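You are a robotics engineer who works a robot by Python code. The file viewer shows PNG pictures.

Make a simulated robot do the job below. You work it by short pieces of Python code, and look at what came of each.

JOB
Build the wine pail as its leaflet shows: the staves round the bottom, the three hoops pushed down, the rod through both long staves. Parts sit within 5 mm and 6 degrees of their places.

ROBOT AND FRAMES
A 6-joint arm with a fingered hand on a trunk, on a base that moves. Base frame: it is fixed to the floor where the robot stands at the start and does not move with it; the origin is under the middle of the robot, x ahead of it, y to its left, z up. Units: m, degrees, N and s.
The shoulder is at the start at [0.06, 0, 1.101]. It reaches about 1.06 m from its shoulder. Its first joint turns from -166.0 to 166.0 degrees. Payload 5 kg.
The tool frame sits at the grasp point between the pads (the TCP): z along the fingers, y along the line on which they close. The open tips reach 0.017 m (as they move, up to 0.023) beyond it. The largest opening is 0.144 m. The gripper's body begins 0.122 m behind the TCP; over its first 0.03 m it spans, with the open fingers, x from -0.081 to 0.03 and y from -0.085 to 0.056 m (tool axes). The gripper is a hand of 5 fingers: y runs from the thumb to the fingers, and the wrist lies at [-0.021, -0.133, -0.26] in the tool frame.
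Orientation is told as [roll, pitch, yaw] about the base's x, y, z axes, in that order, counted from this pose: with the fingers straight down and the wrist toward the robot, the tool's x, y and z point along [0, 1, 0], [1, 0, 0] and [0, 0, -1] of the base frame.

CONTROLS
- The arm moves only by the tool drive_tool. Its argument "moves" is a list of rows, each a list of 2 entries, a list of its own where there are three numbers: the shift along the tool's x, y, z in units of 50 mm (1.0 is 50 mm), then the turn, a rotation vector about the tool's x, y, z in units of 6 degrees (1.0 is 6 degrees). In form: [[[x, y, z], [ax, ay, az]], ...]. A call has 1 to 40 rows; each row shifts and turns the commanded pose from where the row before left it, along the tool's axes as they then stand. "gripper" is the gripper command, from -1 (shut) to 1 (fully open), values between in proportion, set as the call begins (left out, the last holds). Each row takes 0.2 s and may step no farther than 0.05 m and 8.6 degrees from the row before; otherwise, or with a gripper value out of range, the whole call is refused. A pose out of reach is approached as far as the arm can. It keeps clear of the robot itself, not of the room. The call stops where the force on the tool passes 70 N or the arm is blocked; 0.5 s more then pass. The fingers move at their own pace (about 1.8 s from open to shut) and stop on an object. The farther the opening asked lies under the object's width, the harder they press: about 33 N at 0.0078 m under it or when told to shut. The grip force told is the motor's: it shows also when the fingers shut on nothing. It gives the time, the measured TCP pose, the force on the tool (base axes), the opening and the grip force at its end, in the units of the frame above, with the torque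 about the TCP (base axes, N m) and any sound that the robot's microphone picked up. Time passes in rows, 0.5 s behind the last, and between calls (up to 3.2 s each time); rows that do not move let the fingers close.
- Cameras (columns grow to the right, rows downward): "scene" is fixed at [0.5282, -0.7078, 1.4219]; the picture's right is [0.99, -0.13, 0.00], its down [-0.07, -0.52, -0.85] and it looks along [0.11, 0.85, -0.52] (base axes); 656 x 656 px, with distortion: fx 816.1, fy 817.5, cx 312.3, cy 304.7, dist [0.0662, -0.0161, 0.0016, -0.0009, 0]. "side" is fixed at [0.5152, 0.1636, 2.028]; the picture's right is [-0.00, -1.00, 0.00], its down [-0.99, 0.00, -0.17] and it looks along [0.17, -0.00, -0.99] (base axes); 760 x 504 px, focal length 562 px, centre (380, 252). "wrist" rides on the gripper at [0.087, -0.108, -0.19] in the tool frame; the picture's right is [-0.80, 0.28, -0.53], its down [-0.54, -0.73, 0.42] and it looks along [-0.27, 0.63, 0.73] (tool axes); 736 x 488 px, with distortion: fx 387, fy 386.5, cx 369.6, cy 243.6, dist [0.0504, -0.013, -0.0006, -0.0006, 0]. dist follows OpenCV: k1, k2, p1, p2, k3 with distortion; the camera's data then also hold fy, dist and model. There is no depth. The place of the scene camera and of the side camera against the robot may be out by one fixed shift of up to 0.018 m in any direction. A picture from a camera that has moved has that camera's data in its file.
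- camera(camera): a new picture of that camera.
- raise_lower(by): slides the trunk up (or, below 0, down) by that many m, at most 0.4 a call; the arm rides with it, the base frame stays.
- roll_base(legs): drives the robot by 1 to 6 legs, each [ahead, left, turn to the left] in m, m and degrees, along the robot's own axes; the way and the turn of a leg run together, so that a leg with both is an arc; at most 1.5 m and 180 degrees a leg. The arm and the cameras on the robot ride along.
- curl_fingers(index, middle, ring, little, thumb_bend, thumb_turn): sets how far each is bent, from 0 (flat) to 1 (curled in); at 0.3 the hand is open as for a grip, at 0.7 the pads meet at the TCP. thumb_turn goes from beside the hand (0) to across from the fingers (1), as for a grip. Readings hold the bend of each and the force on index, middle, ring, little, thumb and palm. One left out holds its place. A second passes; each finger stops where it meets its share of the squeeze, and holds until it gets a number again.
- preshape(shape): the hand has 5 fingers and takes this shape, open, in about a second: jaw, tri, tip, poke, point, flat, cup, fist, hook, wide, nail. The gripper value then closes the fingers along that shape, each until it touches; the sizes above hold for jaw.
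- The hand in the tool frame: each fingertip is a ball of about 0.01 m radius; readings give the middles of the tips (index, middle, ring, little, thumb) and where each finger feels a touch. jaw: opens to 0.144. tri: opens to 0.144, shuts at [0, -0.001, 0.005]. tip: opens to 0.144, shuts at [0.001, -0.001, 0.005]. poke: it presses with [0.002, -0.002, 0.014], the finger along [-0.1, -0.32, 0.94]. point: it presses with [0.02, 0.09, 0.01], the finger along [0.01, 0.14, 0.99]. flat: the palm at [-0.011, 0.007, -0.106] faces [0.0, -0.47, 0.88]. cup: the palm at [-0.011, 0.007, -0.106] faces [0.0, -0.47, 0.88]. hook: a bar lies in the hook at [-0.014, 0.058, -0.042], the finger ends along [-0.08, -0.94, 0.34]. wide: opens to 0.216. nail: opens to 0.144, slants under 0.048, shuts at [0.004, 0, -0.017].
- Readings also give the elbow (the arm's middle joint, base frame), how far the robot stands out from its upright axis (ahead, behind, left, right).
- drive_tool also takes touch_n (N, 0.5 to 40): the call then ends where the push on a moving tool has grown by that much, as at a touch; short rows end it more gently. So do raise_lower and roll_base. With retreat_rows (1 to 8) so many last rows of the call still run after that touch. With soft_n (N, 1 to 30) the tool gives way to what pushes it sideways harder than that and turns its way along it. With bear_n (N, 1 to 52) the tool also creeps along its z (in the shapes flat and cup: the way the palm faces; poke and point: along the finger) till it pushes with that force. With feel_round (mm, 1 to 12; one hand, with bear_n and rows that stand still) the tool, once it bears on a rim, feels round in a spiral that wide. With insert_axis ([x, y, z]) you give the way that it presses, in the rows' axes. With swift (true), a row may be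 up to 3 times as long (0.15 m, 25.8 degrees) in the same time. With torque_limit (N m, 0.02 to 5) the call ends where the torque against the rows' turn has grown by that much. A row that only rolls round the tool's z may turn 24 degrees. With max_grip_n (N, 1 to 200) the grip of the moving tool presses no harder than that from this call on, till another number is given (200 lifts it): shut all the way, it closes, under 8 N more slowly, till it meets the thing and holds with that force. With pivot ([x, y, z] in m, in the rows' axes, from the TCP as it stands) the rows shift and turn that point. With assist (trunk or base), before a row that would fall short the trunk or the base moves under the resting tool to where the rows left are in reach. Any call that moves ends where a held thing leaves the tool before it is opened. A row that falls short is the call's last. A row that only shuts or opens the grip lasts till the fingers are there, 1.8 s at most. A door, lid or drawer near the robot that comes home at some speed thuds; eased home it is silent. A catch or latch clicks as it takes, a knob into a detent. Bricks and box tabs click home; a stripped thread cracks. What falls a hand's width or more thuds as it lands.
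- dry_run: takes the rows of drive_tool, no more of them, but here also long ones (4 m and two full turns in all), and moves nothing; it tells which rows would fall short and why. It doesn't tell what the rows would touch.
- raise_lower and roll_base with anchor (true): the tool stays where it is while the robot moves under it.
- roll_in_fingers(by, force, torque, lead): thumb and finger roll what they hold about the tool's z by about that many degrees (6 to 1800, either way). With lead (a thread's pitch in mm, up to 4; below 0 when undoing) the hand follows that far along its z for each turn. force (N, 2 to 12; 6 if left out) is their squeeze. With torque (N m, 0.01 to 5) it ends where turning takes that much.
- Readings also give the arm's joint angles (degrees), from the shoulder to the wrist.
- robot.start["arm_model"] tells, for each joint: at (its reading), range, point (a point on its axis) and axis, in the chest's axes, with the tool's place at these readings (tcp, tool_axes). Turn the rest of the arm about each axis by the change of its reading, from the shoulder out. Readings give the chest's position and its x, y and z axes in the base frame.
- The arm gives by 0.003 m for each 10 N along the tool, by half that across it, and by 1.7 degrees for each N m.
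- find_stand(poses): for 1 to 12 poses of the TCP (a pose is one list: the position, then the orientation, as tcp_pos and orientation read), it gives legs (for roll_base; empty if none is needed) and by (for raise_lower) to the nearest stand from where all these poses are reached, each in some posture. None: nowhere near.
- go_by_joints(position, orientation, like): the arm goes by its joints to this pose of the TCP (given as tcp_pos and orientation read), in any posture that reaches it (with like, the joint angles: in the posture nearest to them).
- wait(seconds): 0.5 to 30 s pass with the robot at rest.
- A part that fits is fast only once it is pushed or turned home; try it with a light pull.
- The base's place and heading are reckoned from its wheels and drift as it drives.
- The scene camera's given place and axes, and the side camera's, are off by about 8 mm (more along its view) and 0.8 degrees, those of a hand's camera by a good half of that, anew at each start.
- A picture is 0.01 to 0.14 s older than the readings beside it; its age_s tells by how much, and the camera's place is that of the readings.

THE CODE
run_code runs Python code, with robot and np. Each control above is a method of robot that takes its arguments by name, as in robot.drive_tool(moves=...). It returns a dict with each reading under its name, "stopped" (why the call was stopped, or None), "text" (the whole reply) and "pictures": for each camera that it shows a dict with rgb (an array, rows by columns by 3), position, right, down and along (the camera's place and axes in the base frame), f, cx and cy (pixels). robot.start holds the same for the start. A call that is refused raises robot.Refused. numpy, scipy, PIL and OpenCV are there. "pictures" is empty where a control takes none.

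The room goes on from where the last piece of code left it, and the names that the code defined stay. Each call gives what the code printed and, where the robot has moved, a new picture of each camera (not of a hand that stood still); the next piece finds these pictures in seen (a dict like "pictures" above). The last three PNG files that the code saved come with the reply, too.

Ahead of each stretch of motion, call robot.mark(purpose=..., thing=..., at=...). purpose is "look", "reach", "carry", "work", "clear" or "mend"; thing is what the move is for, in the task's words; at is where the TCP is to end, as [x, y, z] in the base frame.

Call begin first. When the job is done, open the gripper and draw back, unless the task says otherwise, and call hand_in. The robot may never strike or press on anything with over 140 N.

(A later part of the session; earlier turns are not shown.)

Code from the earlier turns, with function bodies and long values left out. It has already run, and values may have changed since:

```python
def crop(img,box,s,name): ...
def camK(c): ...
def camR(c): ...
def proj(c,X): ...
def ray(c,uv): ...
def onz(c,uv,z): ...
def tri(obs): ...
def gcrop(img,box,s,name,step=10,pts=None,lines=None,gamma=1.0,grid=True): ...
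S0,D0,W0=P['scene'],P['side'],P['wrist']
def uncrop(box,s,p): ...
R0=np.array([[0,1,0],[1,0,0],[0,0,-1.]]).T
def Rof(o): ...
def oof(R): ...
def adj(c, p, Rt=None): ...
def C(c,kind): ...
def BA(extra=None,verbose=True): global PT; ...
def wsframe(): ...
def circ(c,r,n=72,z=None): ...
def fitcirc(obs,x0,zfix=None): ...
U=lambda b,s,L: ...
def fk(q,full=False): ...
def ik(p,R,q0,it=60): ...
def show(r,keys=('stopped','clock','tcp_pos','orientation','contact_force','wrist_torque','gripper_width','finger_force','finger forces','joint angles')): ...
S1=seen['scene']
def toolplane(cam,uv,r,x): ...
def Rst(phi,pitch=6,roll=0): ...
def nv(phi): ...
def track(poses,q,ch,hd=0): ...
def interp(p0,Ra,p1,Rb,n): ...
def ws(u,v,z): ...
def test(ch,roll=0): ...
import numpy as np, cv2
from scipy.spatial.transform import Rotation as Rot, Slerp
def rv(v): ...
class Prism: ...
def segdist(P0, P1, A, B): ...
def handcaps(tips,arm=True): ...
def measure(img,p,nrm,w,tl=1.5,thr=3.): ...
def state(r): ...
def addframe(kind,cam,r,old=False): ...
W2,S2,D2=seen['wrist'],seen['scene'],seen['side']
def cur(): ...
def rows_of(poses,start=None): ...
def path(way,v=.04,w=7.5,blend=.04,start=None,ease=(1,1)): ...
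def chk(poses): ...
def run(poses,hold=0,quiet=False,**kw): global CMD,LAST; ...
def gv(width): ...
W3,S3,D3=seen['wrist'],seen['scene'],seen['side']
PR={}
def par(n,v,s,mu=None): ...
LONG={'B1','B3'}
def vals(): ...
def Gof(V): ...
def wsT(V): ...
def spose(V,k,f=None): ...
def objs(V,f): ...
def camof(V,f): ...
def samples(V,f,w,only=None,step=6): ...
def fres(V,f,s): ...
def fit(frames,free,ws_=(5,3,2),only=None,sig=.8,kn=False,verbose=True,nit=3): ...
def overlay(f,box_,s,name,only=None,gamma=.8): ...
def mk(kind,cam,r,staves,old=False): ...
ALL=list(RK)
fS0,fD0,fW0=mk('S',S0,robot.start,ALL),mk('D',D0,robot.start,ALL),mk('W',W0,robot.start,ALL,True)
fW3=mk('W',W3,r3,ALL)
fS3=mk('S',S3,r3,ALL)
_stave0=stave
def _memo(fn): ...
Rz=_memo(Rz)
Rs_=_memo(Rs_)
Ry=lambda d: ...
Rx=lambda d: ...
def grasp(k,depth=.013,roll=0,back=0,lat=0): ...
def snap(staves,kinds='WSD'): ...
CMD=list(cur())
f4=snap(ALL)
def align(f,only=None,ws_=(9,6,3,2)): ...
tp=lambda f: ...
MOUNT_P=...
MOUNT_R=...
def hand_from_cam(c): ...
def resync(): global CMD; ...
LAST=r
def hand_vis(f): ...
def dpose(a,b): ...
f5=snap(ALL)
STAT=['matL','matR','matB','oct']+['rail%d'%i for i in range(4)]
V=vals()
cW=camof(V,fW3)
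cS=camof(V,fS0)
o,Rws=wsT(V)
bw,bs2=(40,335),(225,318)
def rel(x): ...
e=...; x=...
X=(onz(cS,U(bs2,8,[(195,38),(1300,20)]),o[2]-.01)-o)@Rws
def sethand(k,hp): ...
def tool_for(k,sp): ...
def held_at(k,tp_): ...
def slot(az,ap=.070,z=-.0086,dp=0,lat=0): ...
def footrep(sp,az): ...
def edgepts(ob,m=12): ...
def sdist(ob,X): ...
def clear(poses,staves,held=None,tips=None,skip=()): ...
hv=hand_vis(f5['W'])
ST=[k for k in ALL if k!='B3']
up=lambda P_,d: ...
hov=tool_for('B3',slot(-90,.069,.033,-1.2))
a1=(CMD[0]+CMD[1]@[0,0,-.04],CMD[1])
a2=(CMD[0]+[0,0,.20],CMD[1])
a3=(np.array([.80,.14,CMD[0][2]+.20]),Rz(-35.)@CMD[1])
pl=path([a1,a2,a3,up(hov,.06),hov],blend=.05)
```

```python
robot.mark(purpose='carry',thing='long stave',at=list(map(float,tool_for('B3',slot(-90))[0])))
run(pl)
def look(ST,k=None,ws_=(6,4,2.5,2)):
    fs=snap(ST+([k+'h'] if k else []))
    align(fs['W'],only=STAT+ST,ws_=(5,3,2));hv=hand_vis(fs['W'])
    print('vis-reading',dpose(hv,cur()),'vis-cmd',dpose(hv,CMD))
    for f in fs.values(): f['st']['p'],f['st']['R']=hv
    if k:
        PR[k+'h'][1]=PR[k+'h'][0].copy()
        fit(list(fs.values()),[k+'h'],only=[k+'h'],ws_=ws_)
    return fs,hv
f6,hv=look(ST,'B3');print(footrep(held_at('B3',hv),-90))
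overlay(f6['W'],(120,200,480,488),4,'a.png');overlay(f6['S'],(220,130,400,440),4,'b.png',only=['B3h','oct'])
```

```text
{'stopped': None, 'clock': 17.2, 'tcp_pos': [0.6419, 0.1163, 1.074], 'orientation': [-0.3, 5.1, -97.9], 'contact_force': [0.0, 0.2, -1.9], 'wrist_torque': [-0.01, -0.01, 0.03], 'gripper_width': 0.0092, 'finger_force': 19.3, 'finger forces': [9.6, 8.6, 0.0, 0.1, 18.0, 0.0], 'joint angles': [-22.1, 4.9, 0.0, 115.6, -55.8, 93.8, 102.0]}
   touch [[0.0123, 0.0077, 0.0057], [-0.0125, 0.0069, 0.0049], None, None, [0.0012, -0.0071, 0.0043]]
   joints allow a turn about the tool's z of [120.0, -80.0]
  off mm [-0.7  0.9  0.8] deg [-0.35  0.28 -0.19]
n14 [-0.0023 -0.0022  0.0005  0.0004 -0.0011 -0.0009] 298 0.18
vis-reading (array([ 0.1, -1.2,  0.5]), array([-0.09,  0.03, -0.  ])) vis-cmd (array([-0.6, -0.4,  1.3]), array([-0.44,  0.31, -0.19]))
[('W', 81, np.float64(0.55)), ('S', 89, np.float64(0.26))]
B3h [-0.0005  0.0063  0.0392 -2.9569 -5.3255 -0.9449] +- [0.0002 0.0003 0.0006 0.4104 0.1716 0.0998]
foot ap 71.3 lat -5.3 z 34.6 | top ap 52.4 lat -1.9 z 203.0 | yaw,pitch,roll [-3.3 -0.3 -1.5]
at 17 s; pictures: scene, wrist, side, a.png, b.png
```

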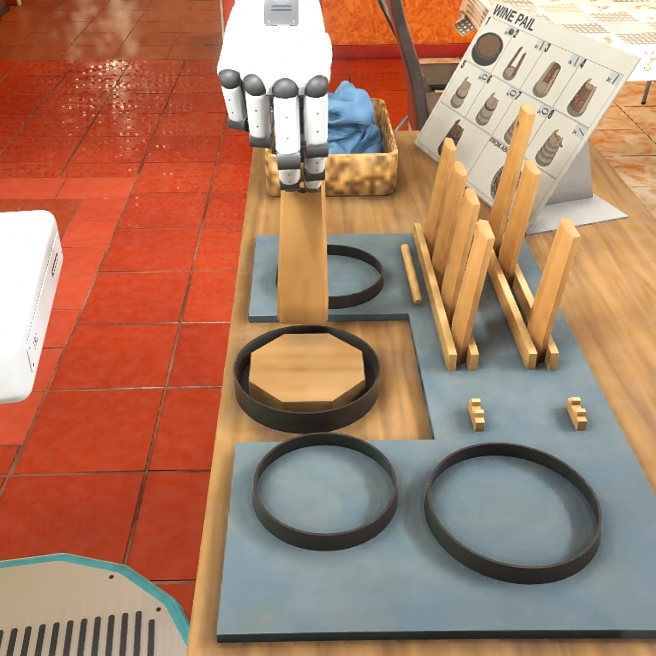

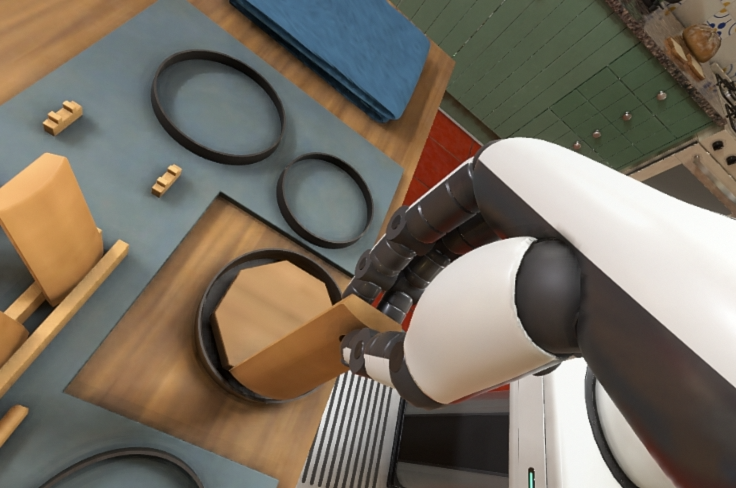

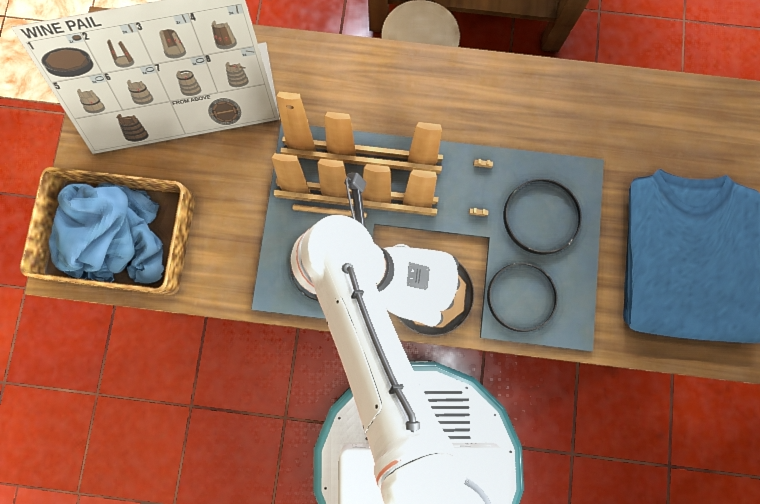

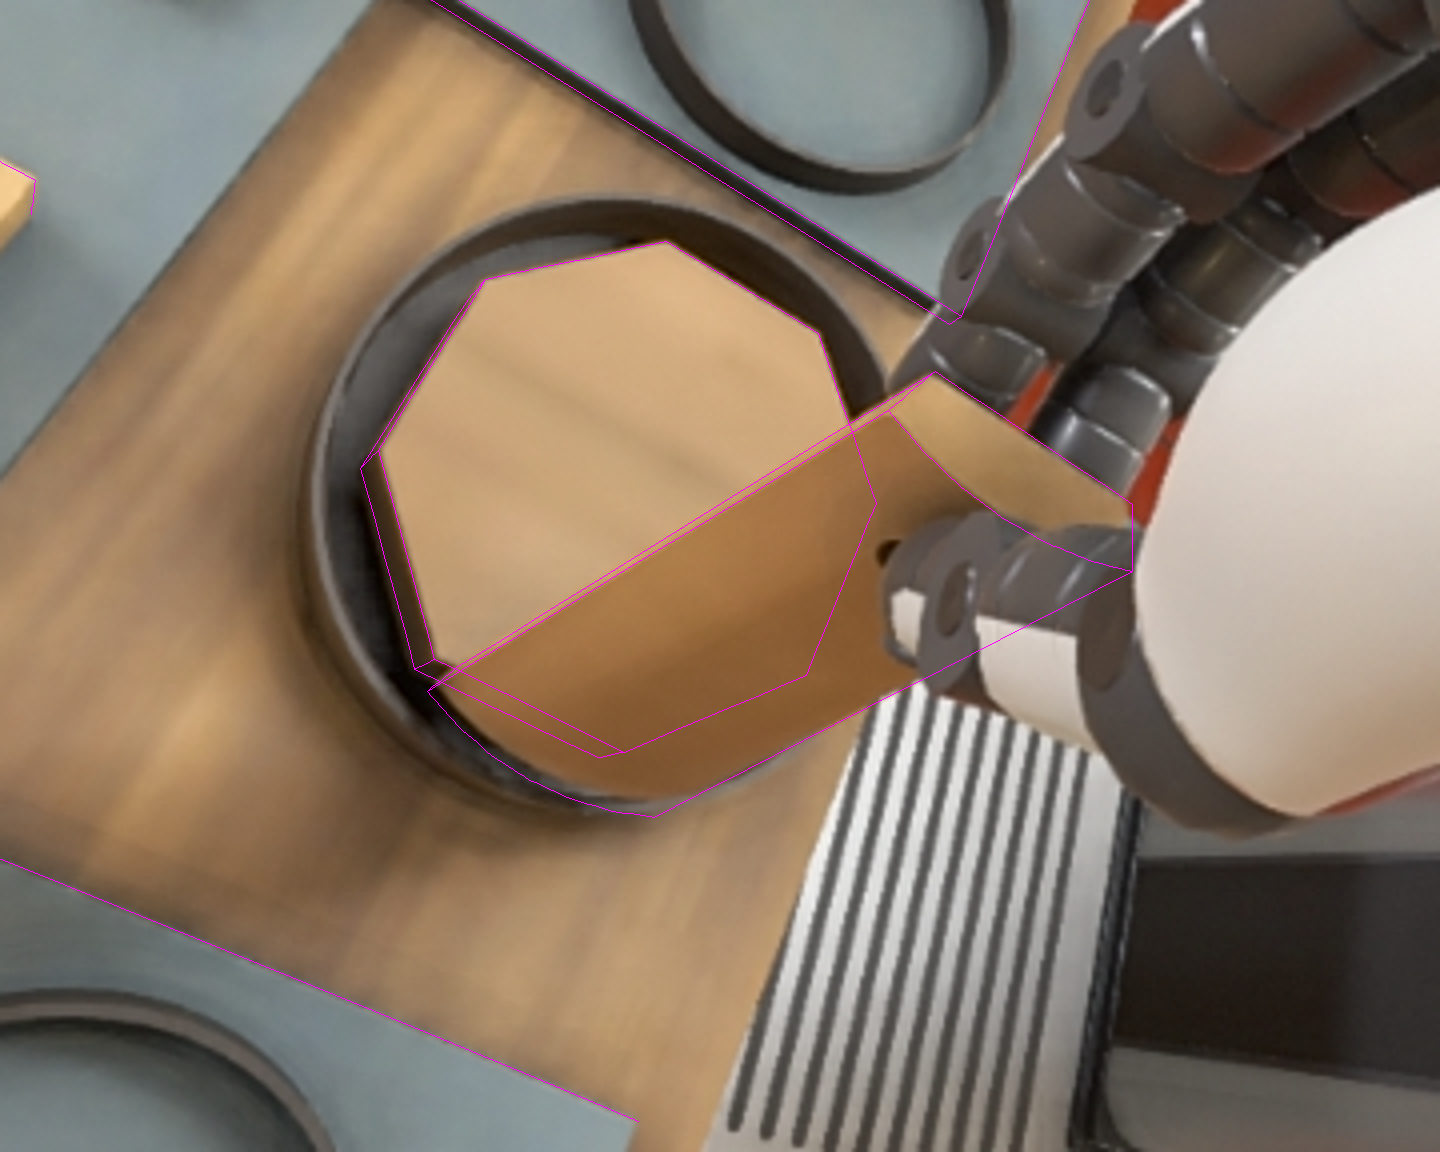

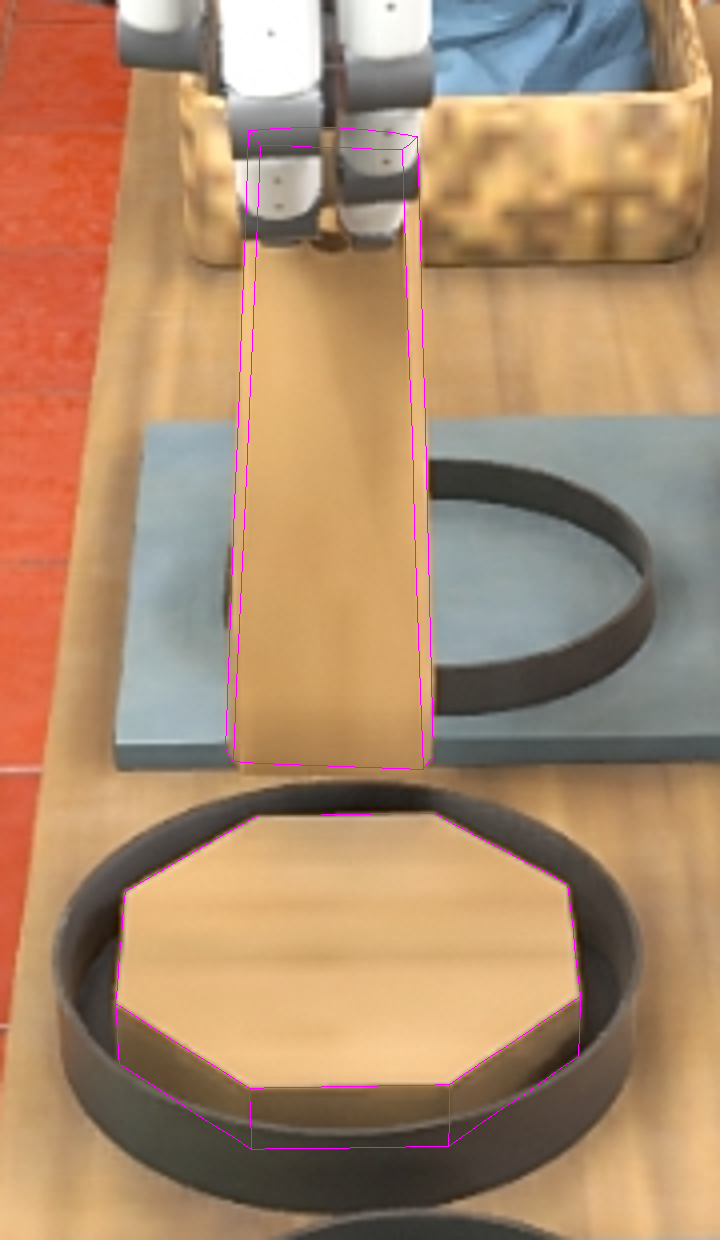

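```python
def avg(n,k=4): return np.mean([robot.camera(camera=n)['pictures'][n]['rgb'] for i in range(k)],0).astype(np.uint8)
gcrop(avg('scene'),(262,262,352,345),12,'a.png',grid=False)
gcrop(avg('wrist'),(215,320,345,415),10,'b.png',grid=False,gamma=.6)
gcrop(f5['W']['cam']['rgb'],(0,220,330,460),4.4,'c.png',grid=False,gamma=.6)
```

```text
at 17 s; pictures: a.png, b.png, c.png
```

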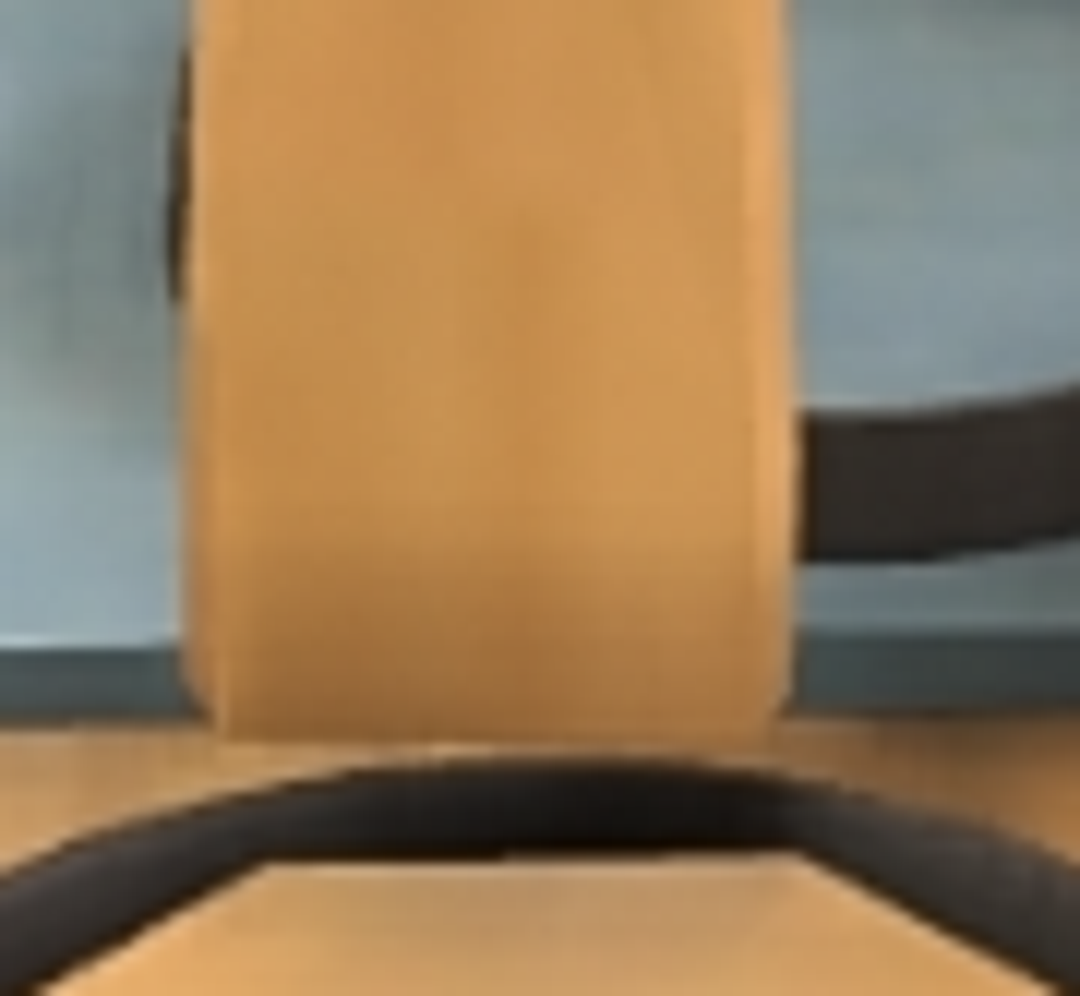

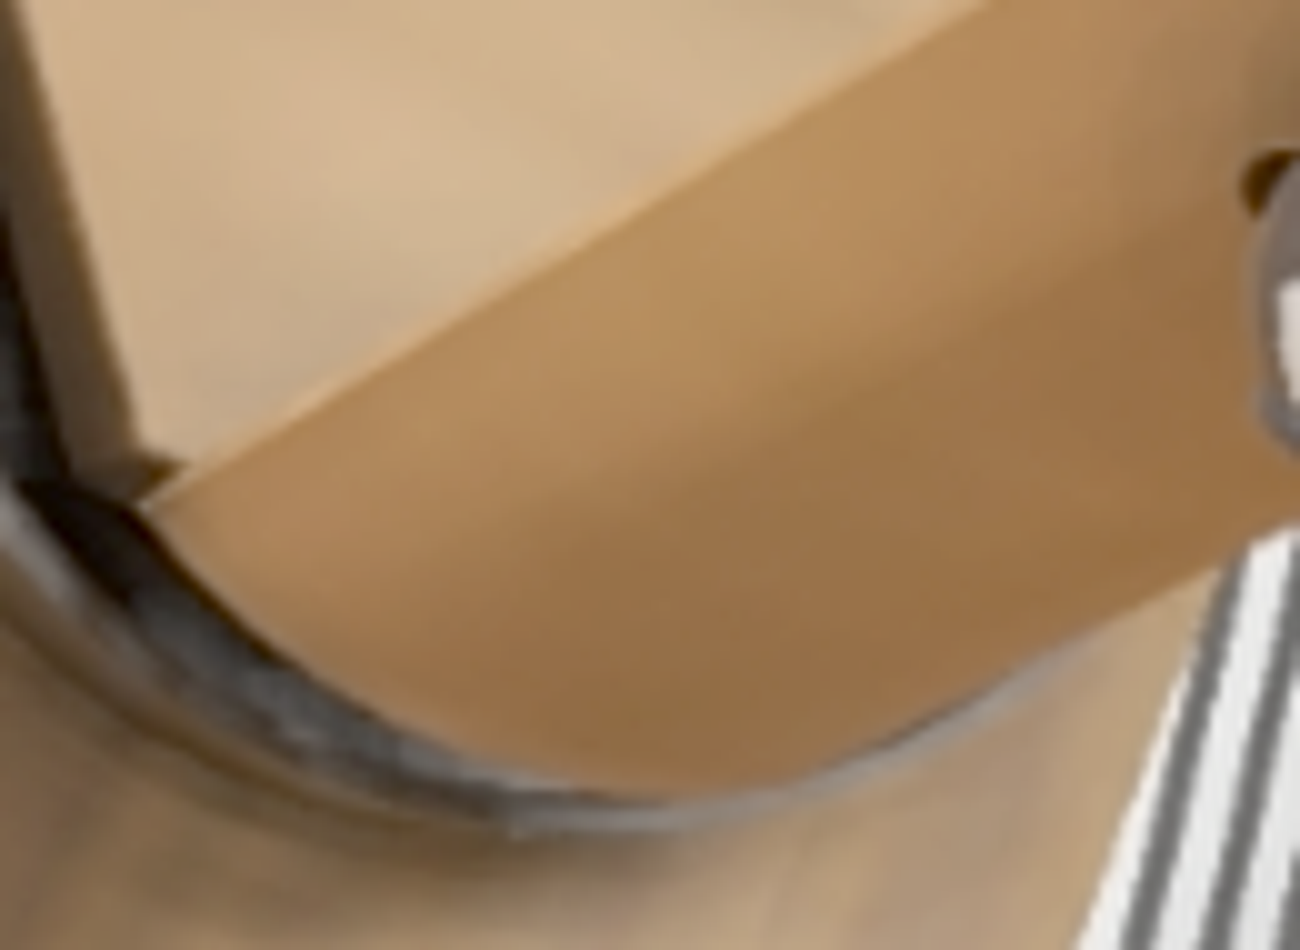

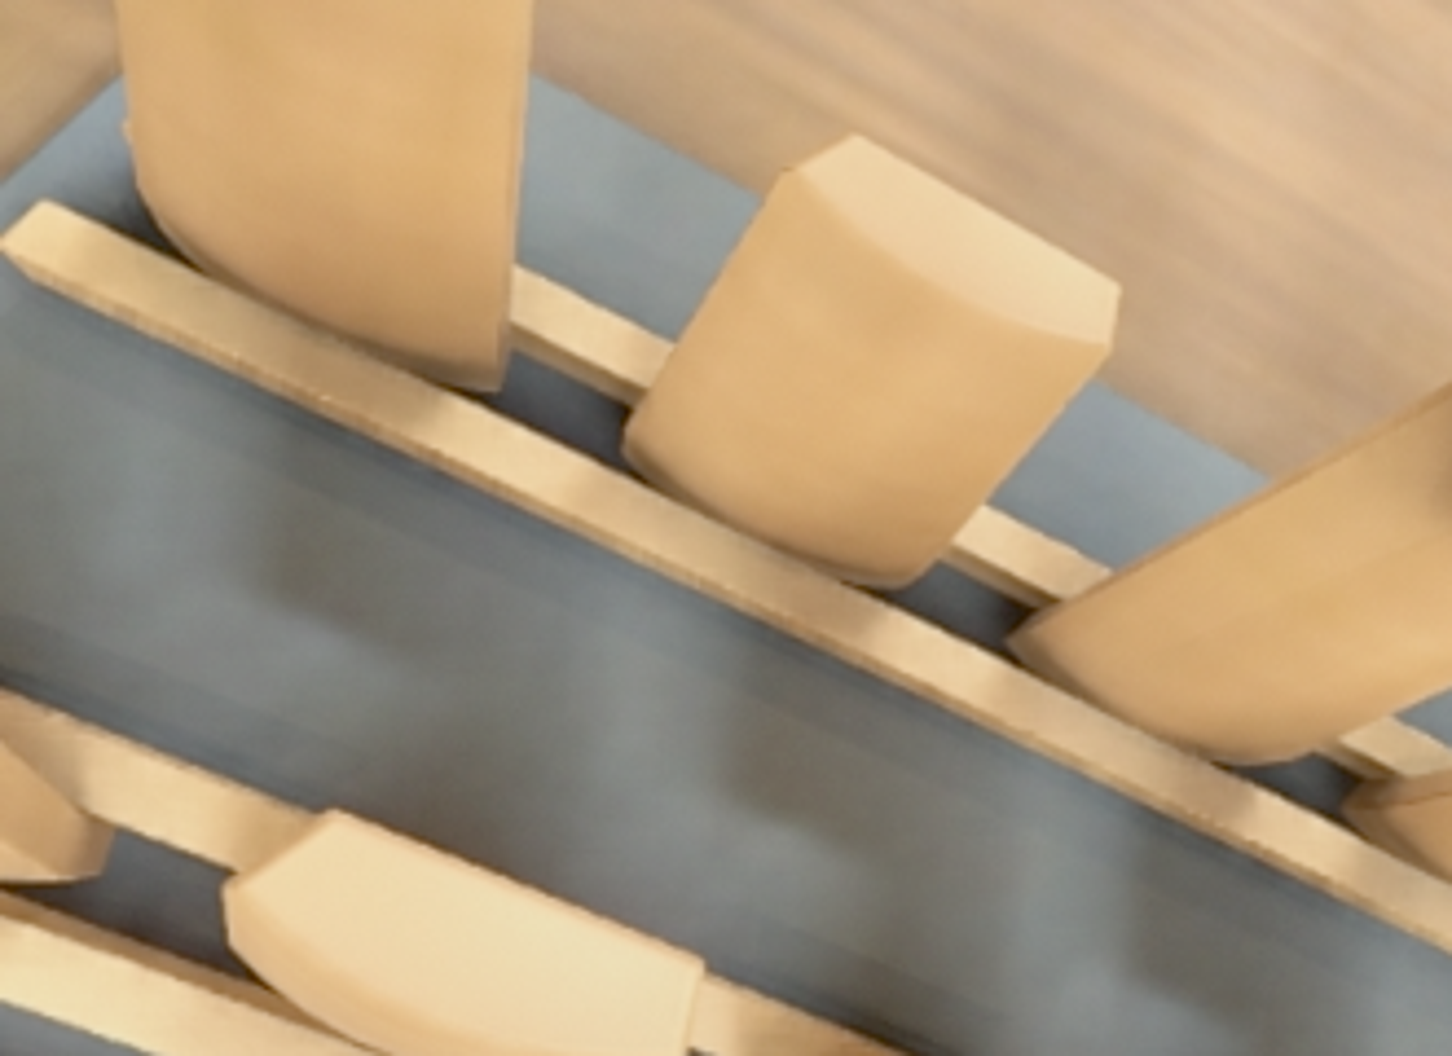

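```python
par('Gf',[.026,.003,.0012],np.array([.006,.002,.001]))
def Gof(V): return dict(zip(('Hs','Hl','k','at','Rt','g','fh','fr','fw'),np.r_[V['G'],V['Gf']]))
def _sl3(long,G):
    rings=[]
    for h,dr,dw in ((-G['Hs'],G['fr'],G['fw']),(-G['Hs']+G['fh'],0,0),((G['Hl']-G['Hs']) if long else 0,0,0)):
        a_=G['at']-G['k']*h;R_=G['Rt']-G['k']*h-dr;w=a_*np.tan(np.pi/8)-G['g']-dw;th=np.pi/8-(G['g']+dw)/R_
        pts=[(a_,w),(a_,-w)]+[(R_*np.cos(t),R_*np.sin(t)) for t in np.linspace(-th,th,7)]
        rings.append([(G['at']-x,y,h) for x,y in pts])
    return np.array(rings)
sl3=_memo(_sl3)
def _st2(pos,R,long,G,name=''):
    L=sl3(long,G)@R.T+pos;A=Prism(L[1],L[2],name);B=Prism(L[0],L[1],name+'_f')
    va,vb,n=A.vis,B.vis,A.n
    A.vis=lambda o:[e for e in va(o) if e[1]>=n]
    B.vis=lambda o:[e for e in vb(o) if e[0]<n]
    return A,B
st2=_memo(_st2)
_objs_old=objs
def objs(V,f):
    O=_objs_old(V,dict(staves=[]));Gg=Gof(V)
    for k in f['staves']:
        p,Rr=spose(V,k,f);O[k],O[k+'_f']=st2(p,Rr,k[:2] in LONG,Gg,k)
    return O
def spose(V,k,f=None):
    x=V[k]
    if k.endswith('h'): return f['st']['p']+f['st']['R']@x[:3], f['st']['R']@R0.T@Rs_(*x[3:])
    o,R=wsT(V);return o+R@x[:3],R@Rs_(*x[3:])
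_samples0=samples;_overlay0=overlay
ex=lambda only: None if only is None else list(only)+[k+'_f' for k in only]
def samples(V,f,w,only=None,step=6): return _samples0(V,f,w,ex(only),step if f['kind']=='W' or only is None else 4)
def overlay(f,box_,s,name,only=None,gamma=.8): return _overlay0(f,box_,s,name,ex(only),gamma)
PR['B3h'][0]=np.array([0.0002,0.0066,0.0391,-1,-6.3,-0.5]);PR['B3h'][1]=np.array([0.0007,0.0066,0.0391,0.111,-6.6826,0.0574]);PR['mat'][0][7]=PR['mat'][1][7]=.0105
fit([f6['W'],f6['S']],['B3h'],only=['B3h'],ws_=(5,3,2))
fit([fS0,fS3,fD0,fW3,f4['W'],f6['W'],f6['S']],['G','Gf','B3h']+ALL,only=ALL+['B3h'],ws_=(2,2))
print(footrep(held_at('B3',hv),-90))
overlay(f6['W'],(200,270,420,420),6,'a.png');overlay(f6['S'],(250,160,360,345),7,'b.png',only=['B3h','oct'])
```

```text
[('W', 78, np.float64(0.41)), ('S', 133, np.float64(0.28))]
B3h [-0.0006  0.0064  0.0399 -3.0466 -5.1739 -0.8875] +- [0.0001 0.0003 0.0005 0.3855 0.125  0.088 ]
[('S', 756, np.float64(0.17)), ('S', 753, np.float64(0.18)), ('D', 274, np.float64(0.15)), ('W', 349, np.float64(0.17)), ('W', 312, np.float64(0.33)), ('W', 158, np.float64(0.37)), ('S', 762, np.float64(0.19))]
G [0.1679 0.2147 0.1183 0.0553 0.0693 0.0014] +- [0.0004 0.0008 0.0018 0.0011 0.001  0.0004]
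Gf [0.0317 0.0026 0.0001] +- [0.0025 0.0002 0.0002]
B3h [-0.0006  0.0064  0.0392 -2.9532 -5.243  -0.8702] +- [0.0002 0.0003 0.0007 0.3867 0.1689 0.0897]
F1 [0.2127 0.316  0.1691 0.5853 0.8138 0.139 ] +- [0.0002 0.0003 0.0003 0.2399 0.1498 0.1644]
F2 [0.2129 0.228  0.169  0.2735 1.0055 0.0447] +- [0.0001 0.0002 0.0003 0.2024 0.1376 0.1482]
F3 [0.2127 0.1401 0.1691 0.4707 0.8412 0.1253] +- [0.0001 0.0002 0.0002 0.1634 0.1216 0.127 ]
F4 [0.2125 0.0524 0.1693 0.6864 0.7283 0.0416] +- [0.0001 0.0001 0.0002 0.1534 0.1165 0.0997]
B1 [0.3084 0.3158 0.1706 0.6726 1.0742 0.1706] +- [0.0001 0.0001 0.0008 0.1662 0.1343 0.1046]
B2 [0.3076 0.228  0.1693 0.2255 0.9492 0.0633] +- [0.0001 0.0002 0.0003 0.1979 0.1444 0.1392]
B3 [0.3088 0.1403 0.1707 0.1813 1.2255 0.0788] +- [0.0001 0.0001 0.0008 0.173  0.1147 0.0978]
B4 [0.3073 0.0524 0.1693 0.4571 0.6979 0.0142] +- [0.0002 0.0003 0.0003 0.1496 0.1349 0.1607]
foot ap 71.5 lat -5.1 z 35.0 | top ap 52.2 lat -2.0 z 203.0 | yaw,pitch,roll [-3.2 -0.3 -1.4]
at 17 s; pictures: a.png, b.png
```

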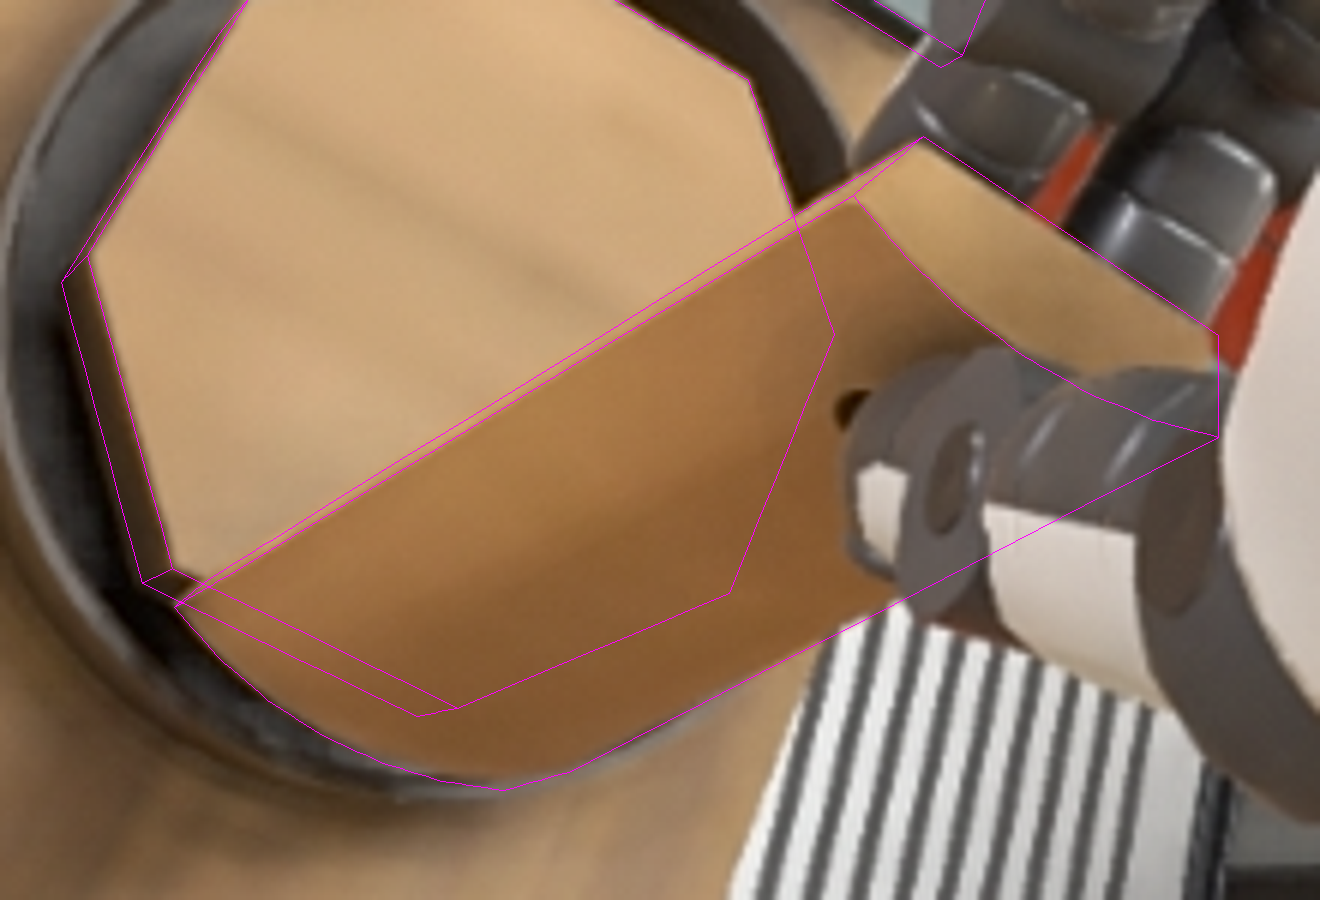

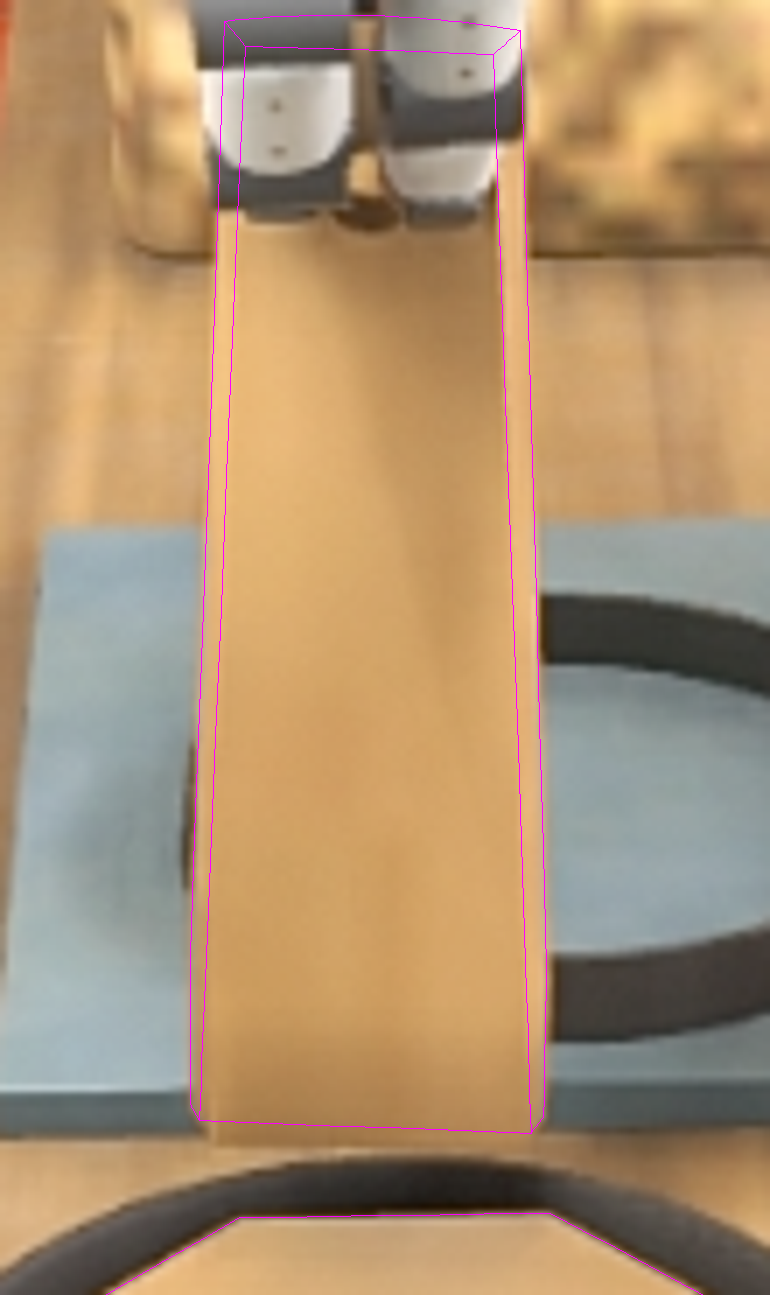

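```python
PR['G'][0][:2]=PR['G'][1][:2]=[.1693,.2177];PR['G'][2][:2]=.0001
for k in ALL: PR[k][0][2]=PR[k][1][2]=.1693;PR[k][2][2]=.0002
PR['B3h'][0][2]+=.0013;PR['B3h'][1][2]+=.0013;PR['B3h'][0][3]=-1
fit([fS0,fS3,fD0,fW3,f4['W'],f6['W'],f6['S']],['G','Gf','B3h']+ALL,only=ALL+['B3h'],ws_=(2.5,2,1.5))
print(footrep(held_at('B3',hv),-90)); print(LAST['fingertips'])
overlay(f6['W'],(200,270,420,420),6,'a.png',only=['B3h']);overlay(f6['S'],(250,160,360,345),7,'b.png',only=['B3h','oct'])
```

```text
[('S', 747, np.float64(0.16)), ('S', 746, np.float64(0.17)), ('D', 271, np.float64(0.15)), ('W', 340, np.float64(0.18)), ('W', 301, np.float64(0.31)), ('W', 151, np.float64(0.34)), ('S', 759, np.float64(0.19))]
G [0.1693 0.2177 0.1173 0.055  0.069  0.0013] +- [0.0001 0.0001 0.0018 0.0011 0.001  0.0004]
Gf [0.0324 0.0028 0.0004] +- [0.0024 0.0002 0.0002]
B3h [-0.0007  0.0066  0.0418 -2.8146 -5.31   -0.8623] +- [0.0002 0.0003 0.0006 0.3927 0.181  0.0908]
F1 [0.2126 0.3159 0.1692 0.537  0.8214 0.152 ] +- [0.0002 0.0003 0.0002 0.2399 0.14   0.1554]
F2 [0.2129 0.228  0.1692 0.2429 1.03   0.0499] +- [0.0001 0.0002 0.0002 0.206  0.1365 0.1526]
F3 [0.2127 0.1401 0.1693 0.4391 0.876  0.1403] +- [0.0001 0.0002 0.0002 0.1646 0.1204 0.1274]
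F4 [0.2125 0.0524 0.1693 0.689  0.7971 0.0636] +- [0.0001 0.0001 0.0001 0.1563 0.1151 0.1022]
B1 [0.3082 0.3157 0.1692 0.7138 1.0948 0.1868] +- [0.0001 0.0001 0.0002 0.1654 0.1289 0.0983]
B2 [0.3077 0.2281 0.1693 0.1446 1.0047 0.0566] +- [0.0001 0.0002 0.0002 0.2012 0.1389 0.1387]
B3 [0.3086 0.1403 0.1693 0.1764 1.2777 0.0935] +- [0.0001 0.0001 0.0002 0.1744 0.1157 0.1011]
B4 [0.3073 0.0524 0.1693 0.3852 0.7386 0.0122] +- [0.0001 0.0003 0.0002 0.15   0.129  0.1554]
foot ap 71.3 lat -5.2 z 30.9 | top ap 52.2 lat -2.1 z 200.3 | yaw,pitch,roll [-3.1 -0.3 -1.4]
[[0.011, 0.0159, 0.0066], [-0.0131, 0.015, 0.0048], [-0.0366, -0.0063, -0.093], [-0.0535, -0.008, -0.1007], [-0.0005, -0.0148, 0.0041]]
at 17 s; pictures: a.png, b.png
```

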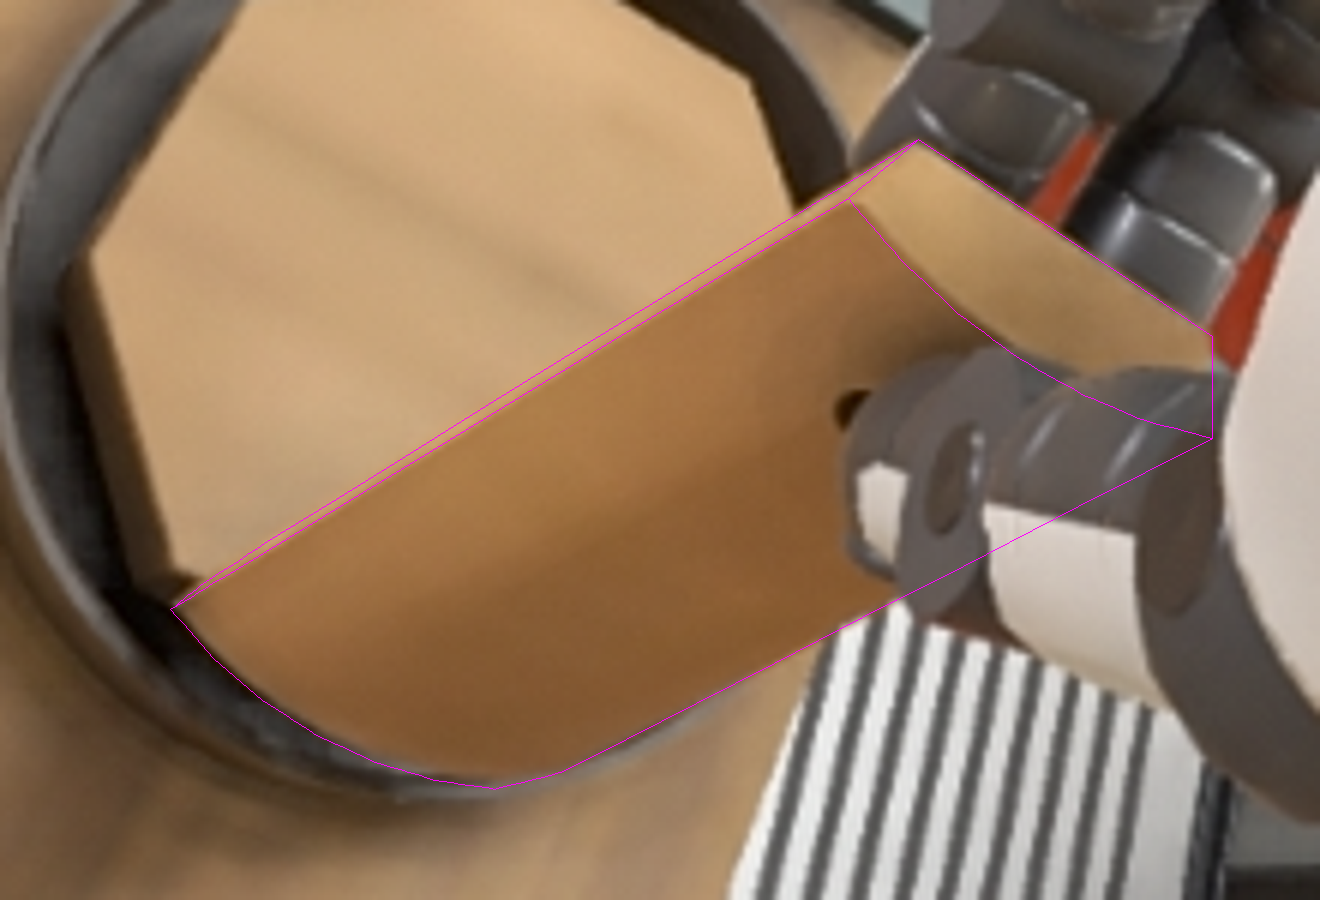

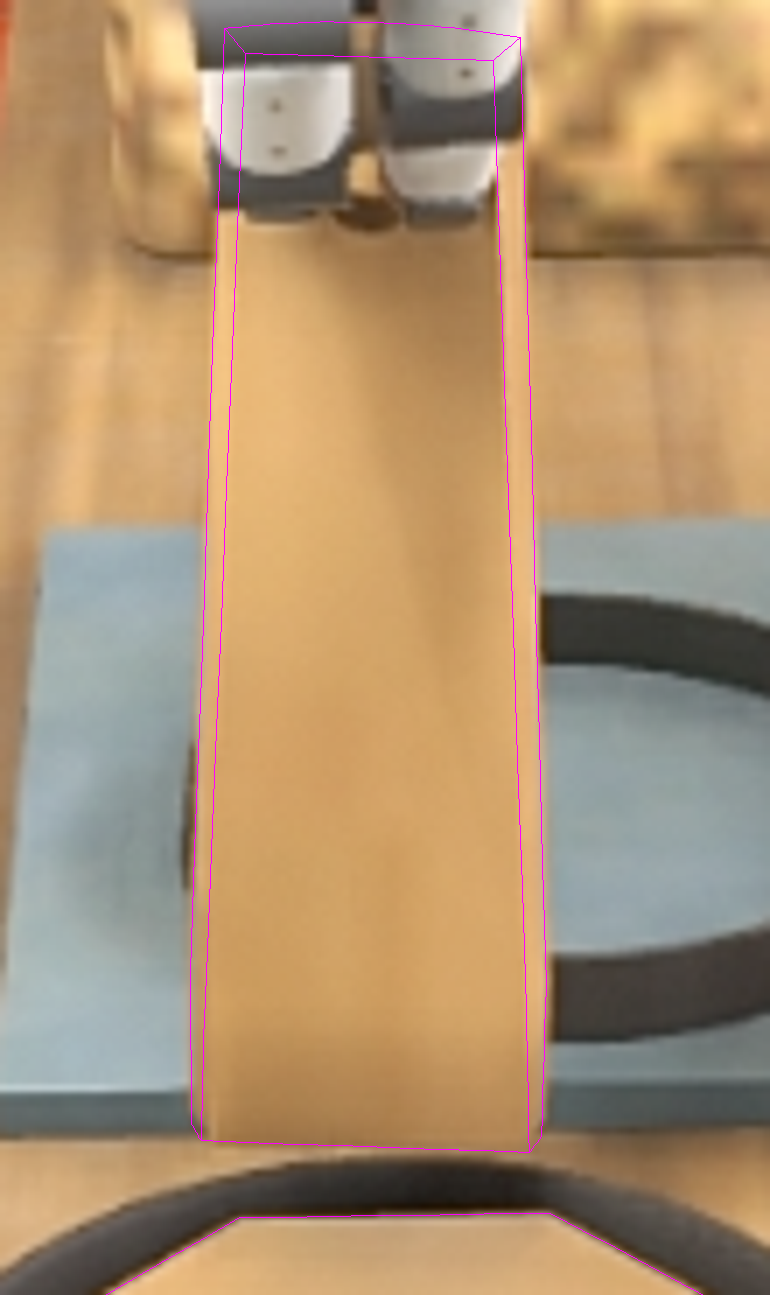

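```python
CMD=list(hv)
e1=tool_for('B3',slot(-90,.072,.025,0));e2=tool_for('B3',slot(-90,.0718,-.0115,0))
pl=path([e1],v=.005,w=1.5,ease=(1,0))+path([e2],v=.005,start=e1,ease=(0,1));print(len(pl))
r=run(pl,touch_n=4)
f7,hv=look(ST,'B3',ws_=(4,2.5,2));print(footrep(held_at('B3',hv),-90))
overlay(f7['W'],(160,220,440,440),5,'a.png',only=['B3h','oct']);overlay(f7['S'],(220,160,400,440),4,'b.png',only=['B3h','oct'])
```

```text
13
{'stopped': None, 'clock': 20.3, 'tcp_pos': [0.6422, 0.1157, 1.0326], 'orientation': [1.2, 5.5, -94.7], 'contact_force': [-1.2, 0.0, 2.6], 'wrist_torque': [-0.01, -0.01, -0.06], 'gripper_width': 0.0093, 'finger_force': 19.5, 'finger forces': [9.9, 9.2, 0.0, 0.0, 18.9, 0.0], 'joint angles': [-22.6, 6.5, 0.0, 120.1, -54.4, 84.1, 107.8]}
   touch [[0.0125, 0.0083, 0.0049], [-0.0118, 0.007, 0.0045], None, None, [-0.0003, -0.0069, 0.0036]]
   joints allow a turn about the tool's z of [120.0, -80.0]
  off mm [-0.6  1.2  0.6] deg [ 0.23 -0.09 -0.04]
n17 [-0.0006 -0.0008 -0.0002 -0.0006 -0.0018 -0.0009] 326 0.18
vis-reading (array([ 0.9, -0.6,  1.4]), array([-0.2 ,  0.06,  0.04])) vis-cmd (array([0.3, 0.6, 1.9]), array([ 0.03, -0.03, -0.01]))
[('W', 67, np.float64(0.44)), ('S', 93, np.float64(0.22))]
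B3h [-0.0011  0.0062  0.0412 -2.509  -5.2521 -1.4101] +- [0.0002 0.0003 0.0009 0.4228 0.3156 0.1341]
foot ap 73.1 lat -1.8 z -8.9 | top ap 53.0 lat -0.3 z 160.4 | yaw,pitch,roll [ 0.3  0.1 -0.5]
at 20 s; pictures: scene, wrist, side, a.png, b.png
```

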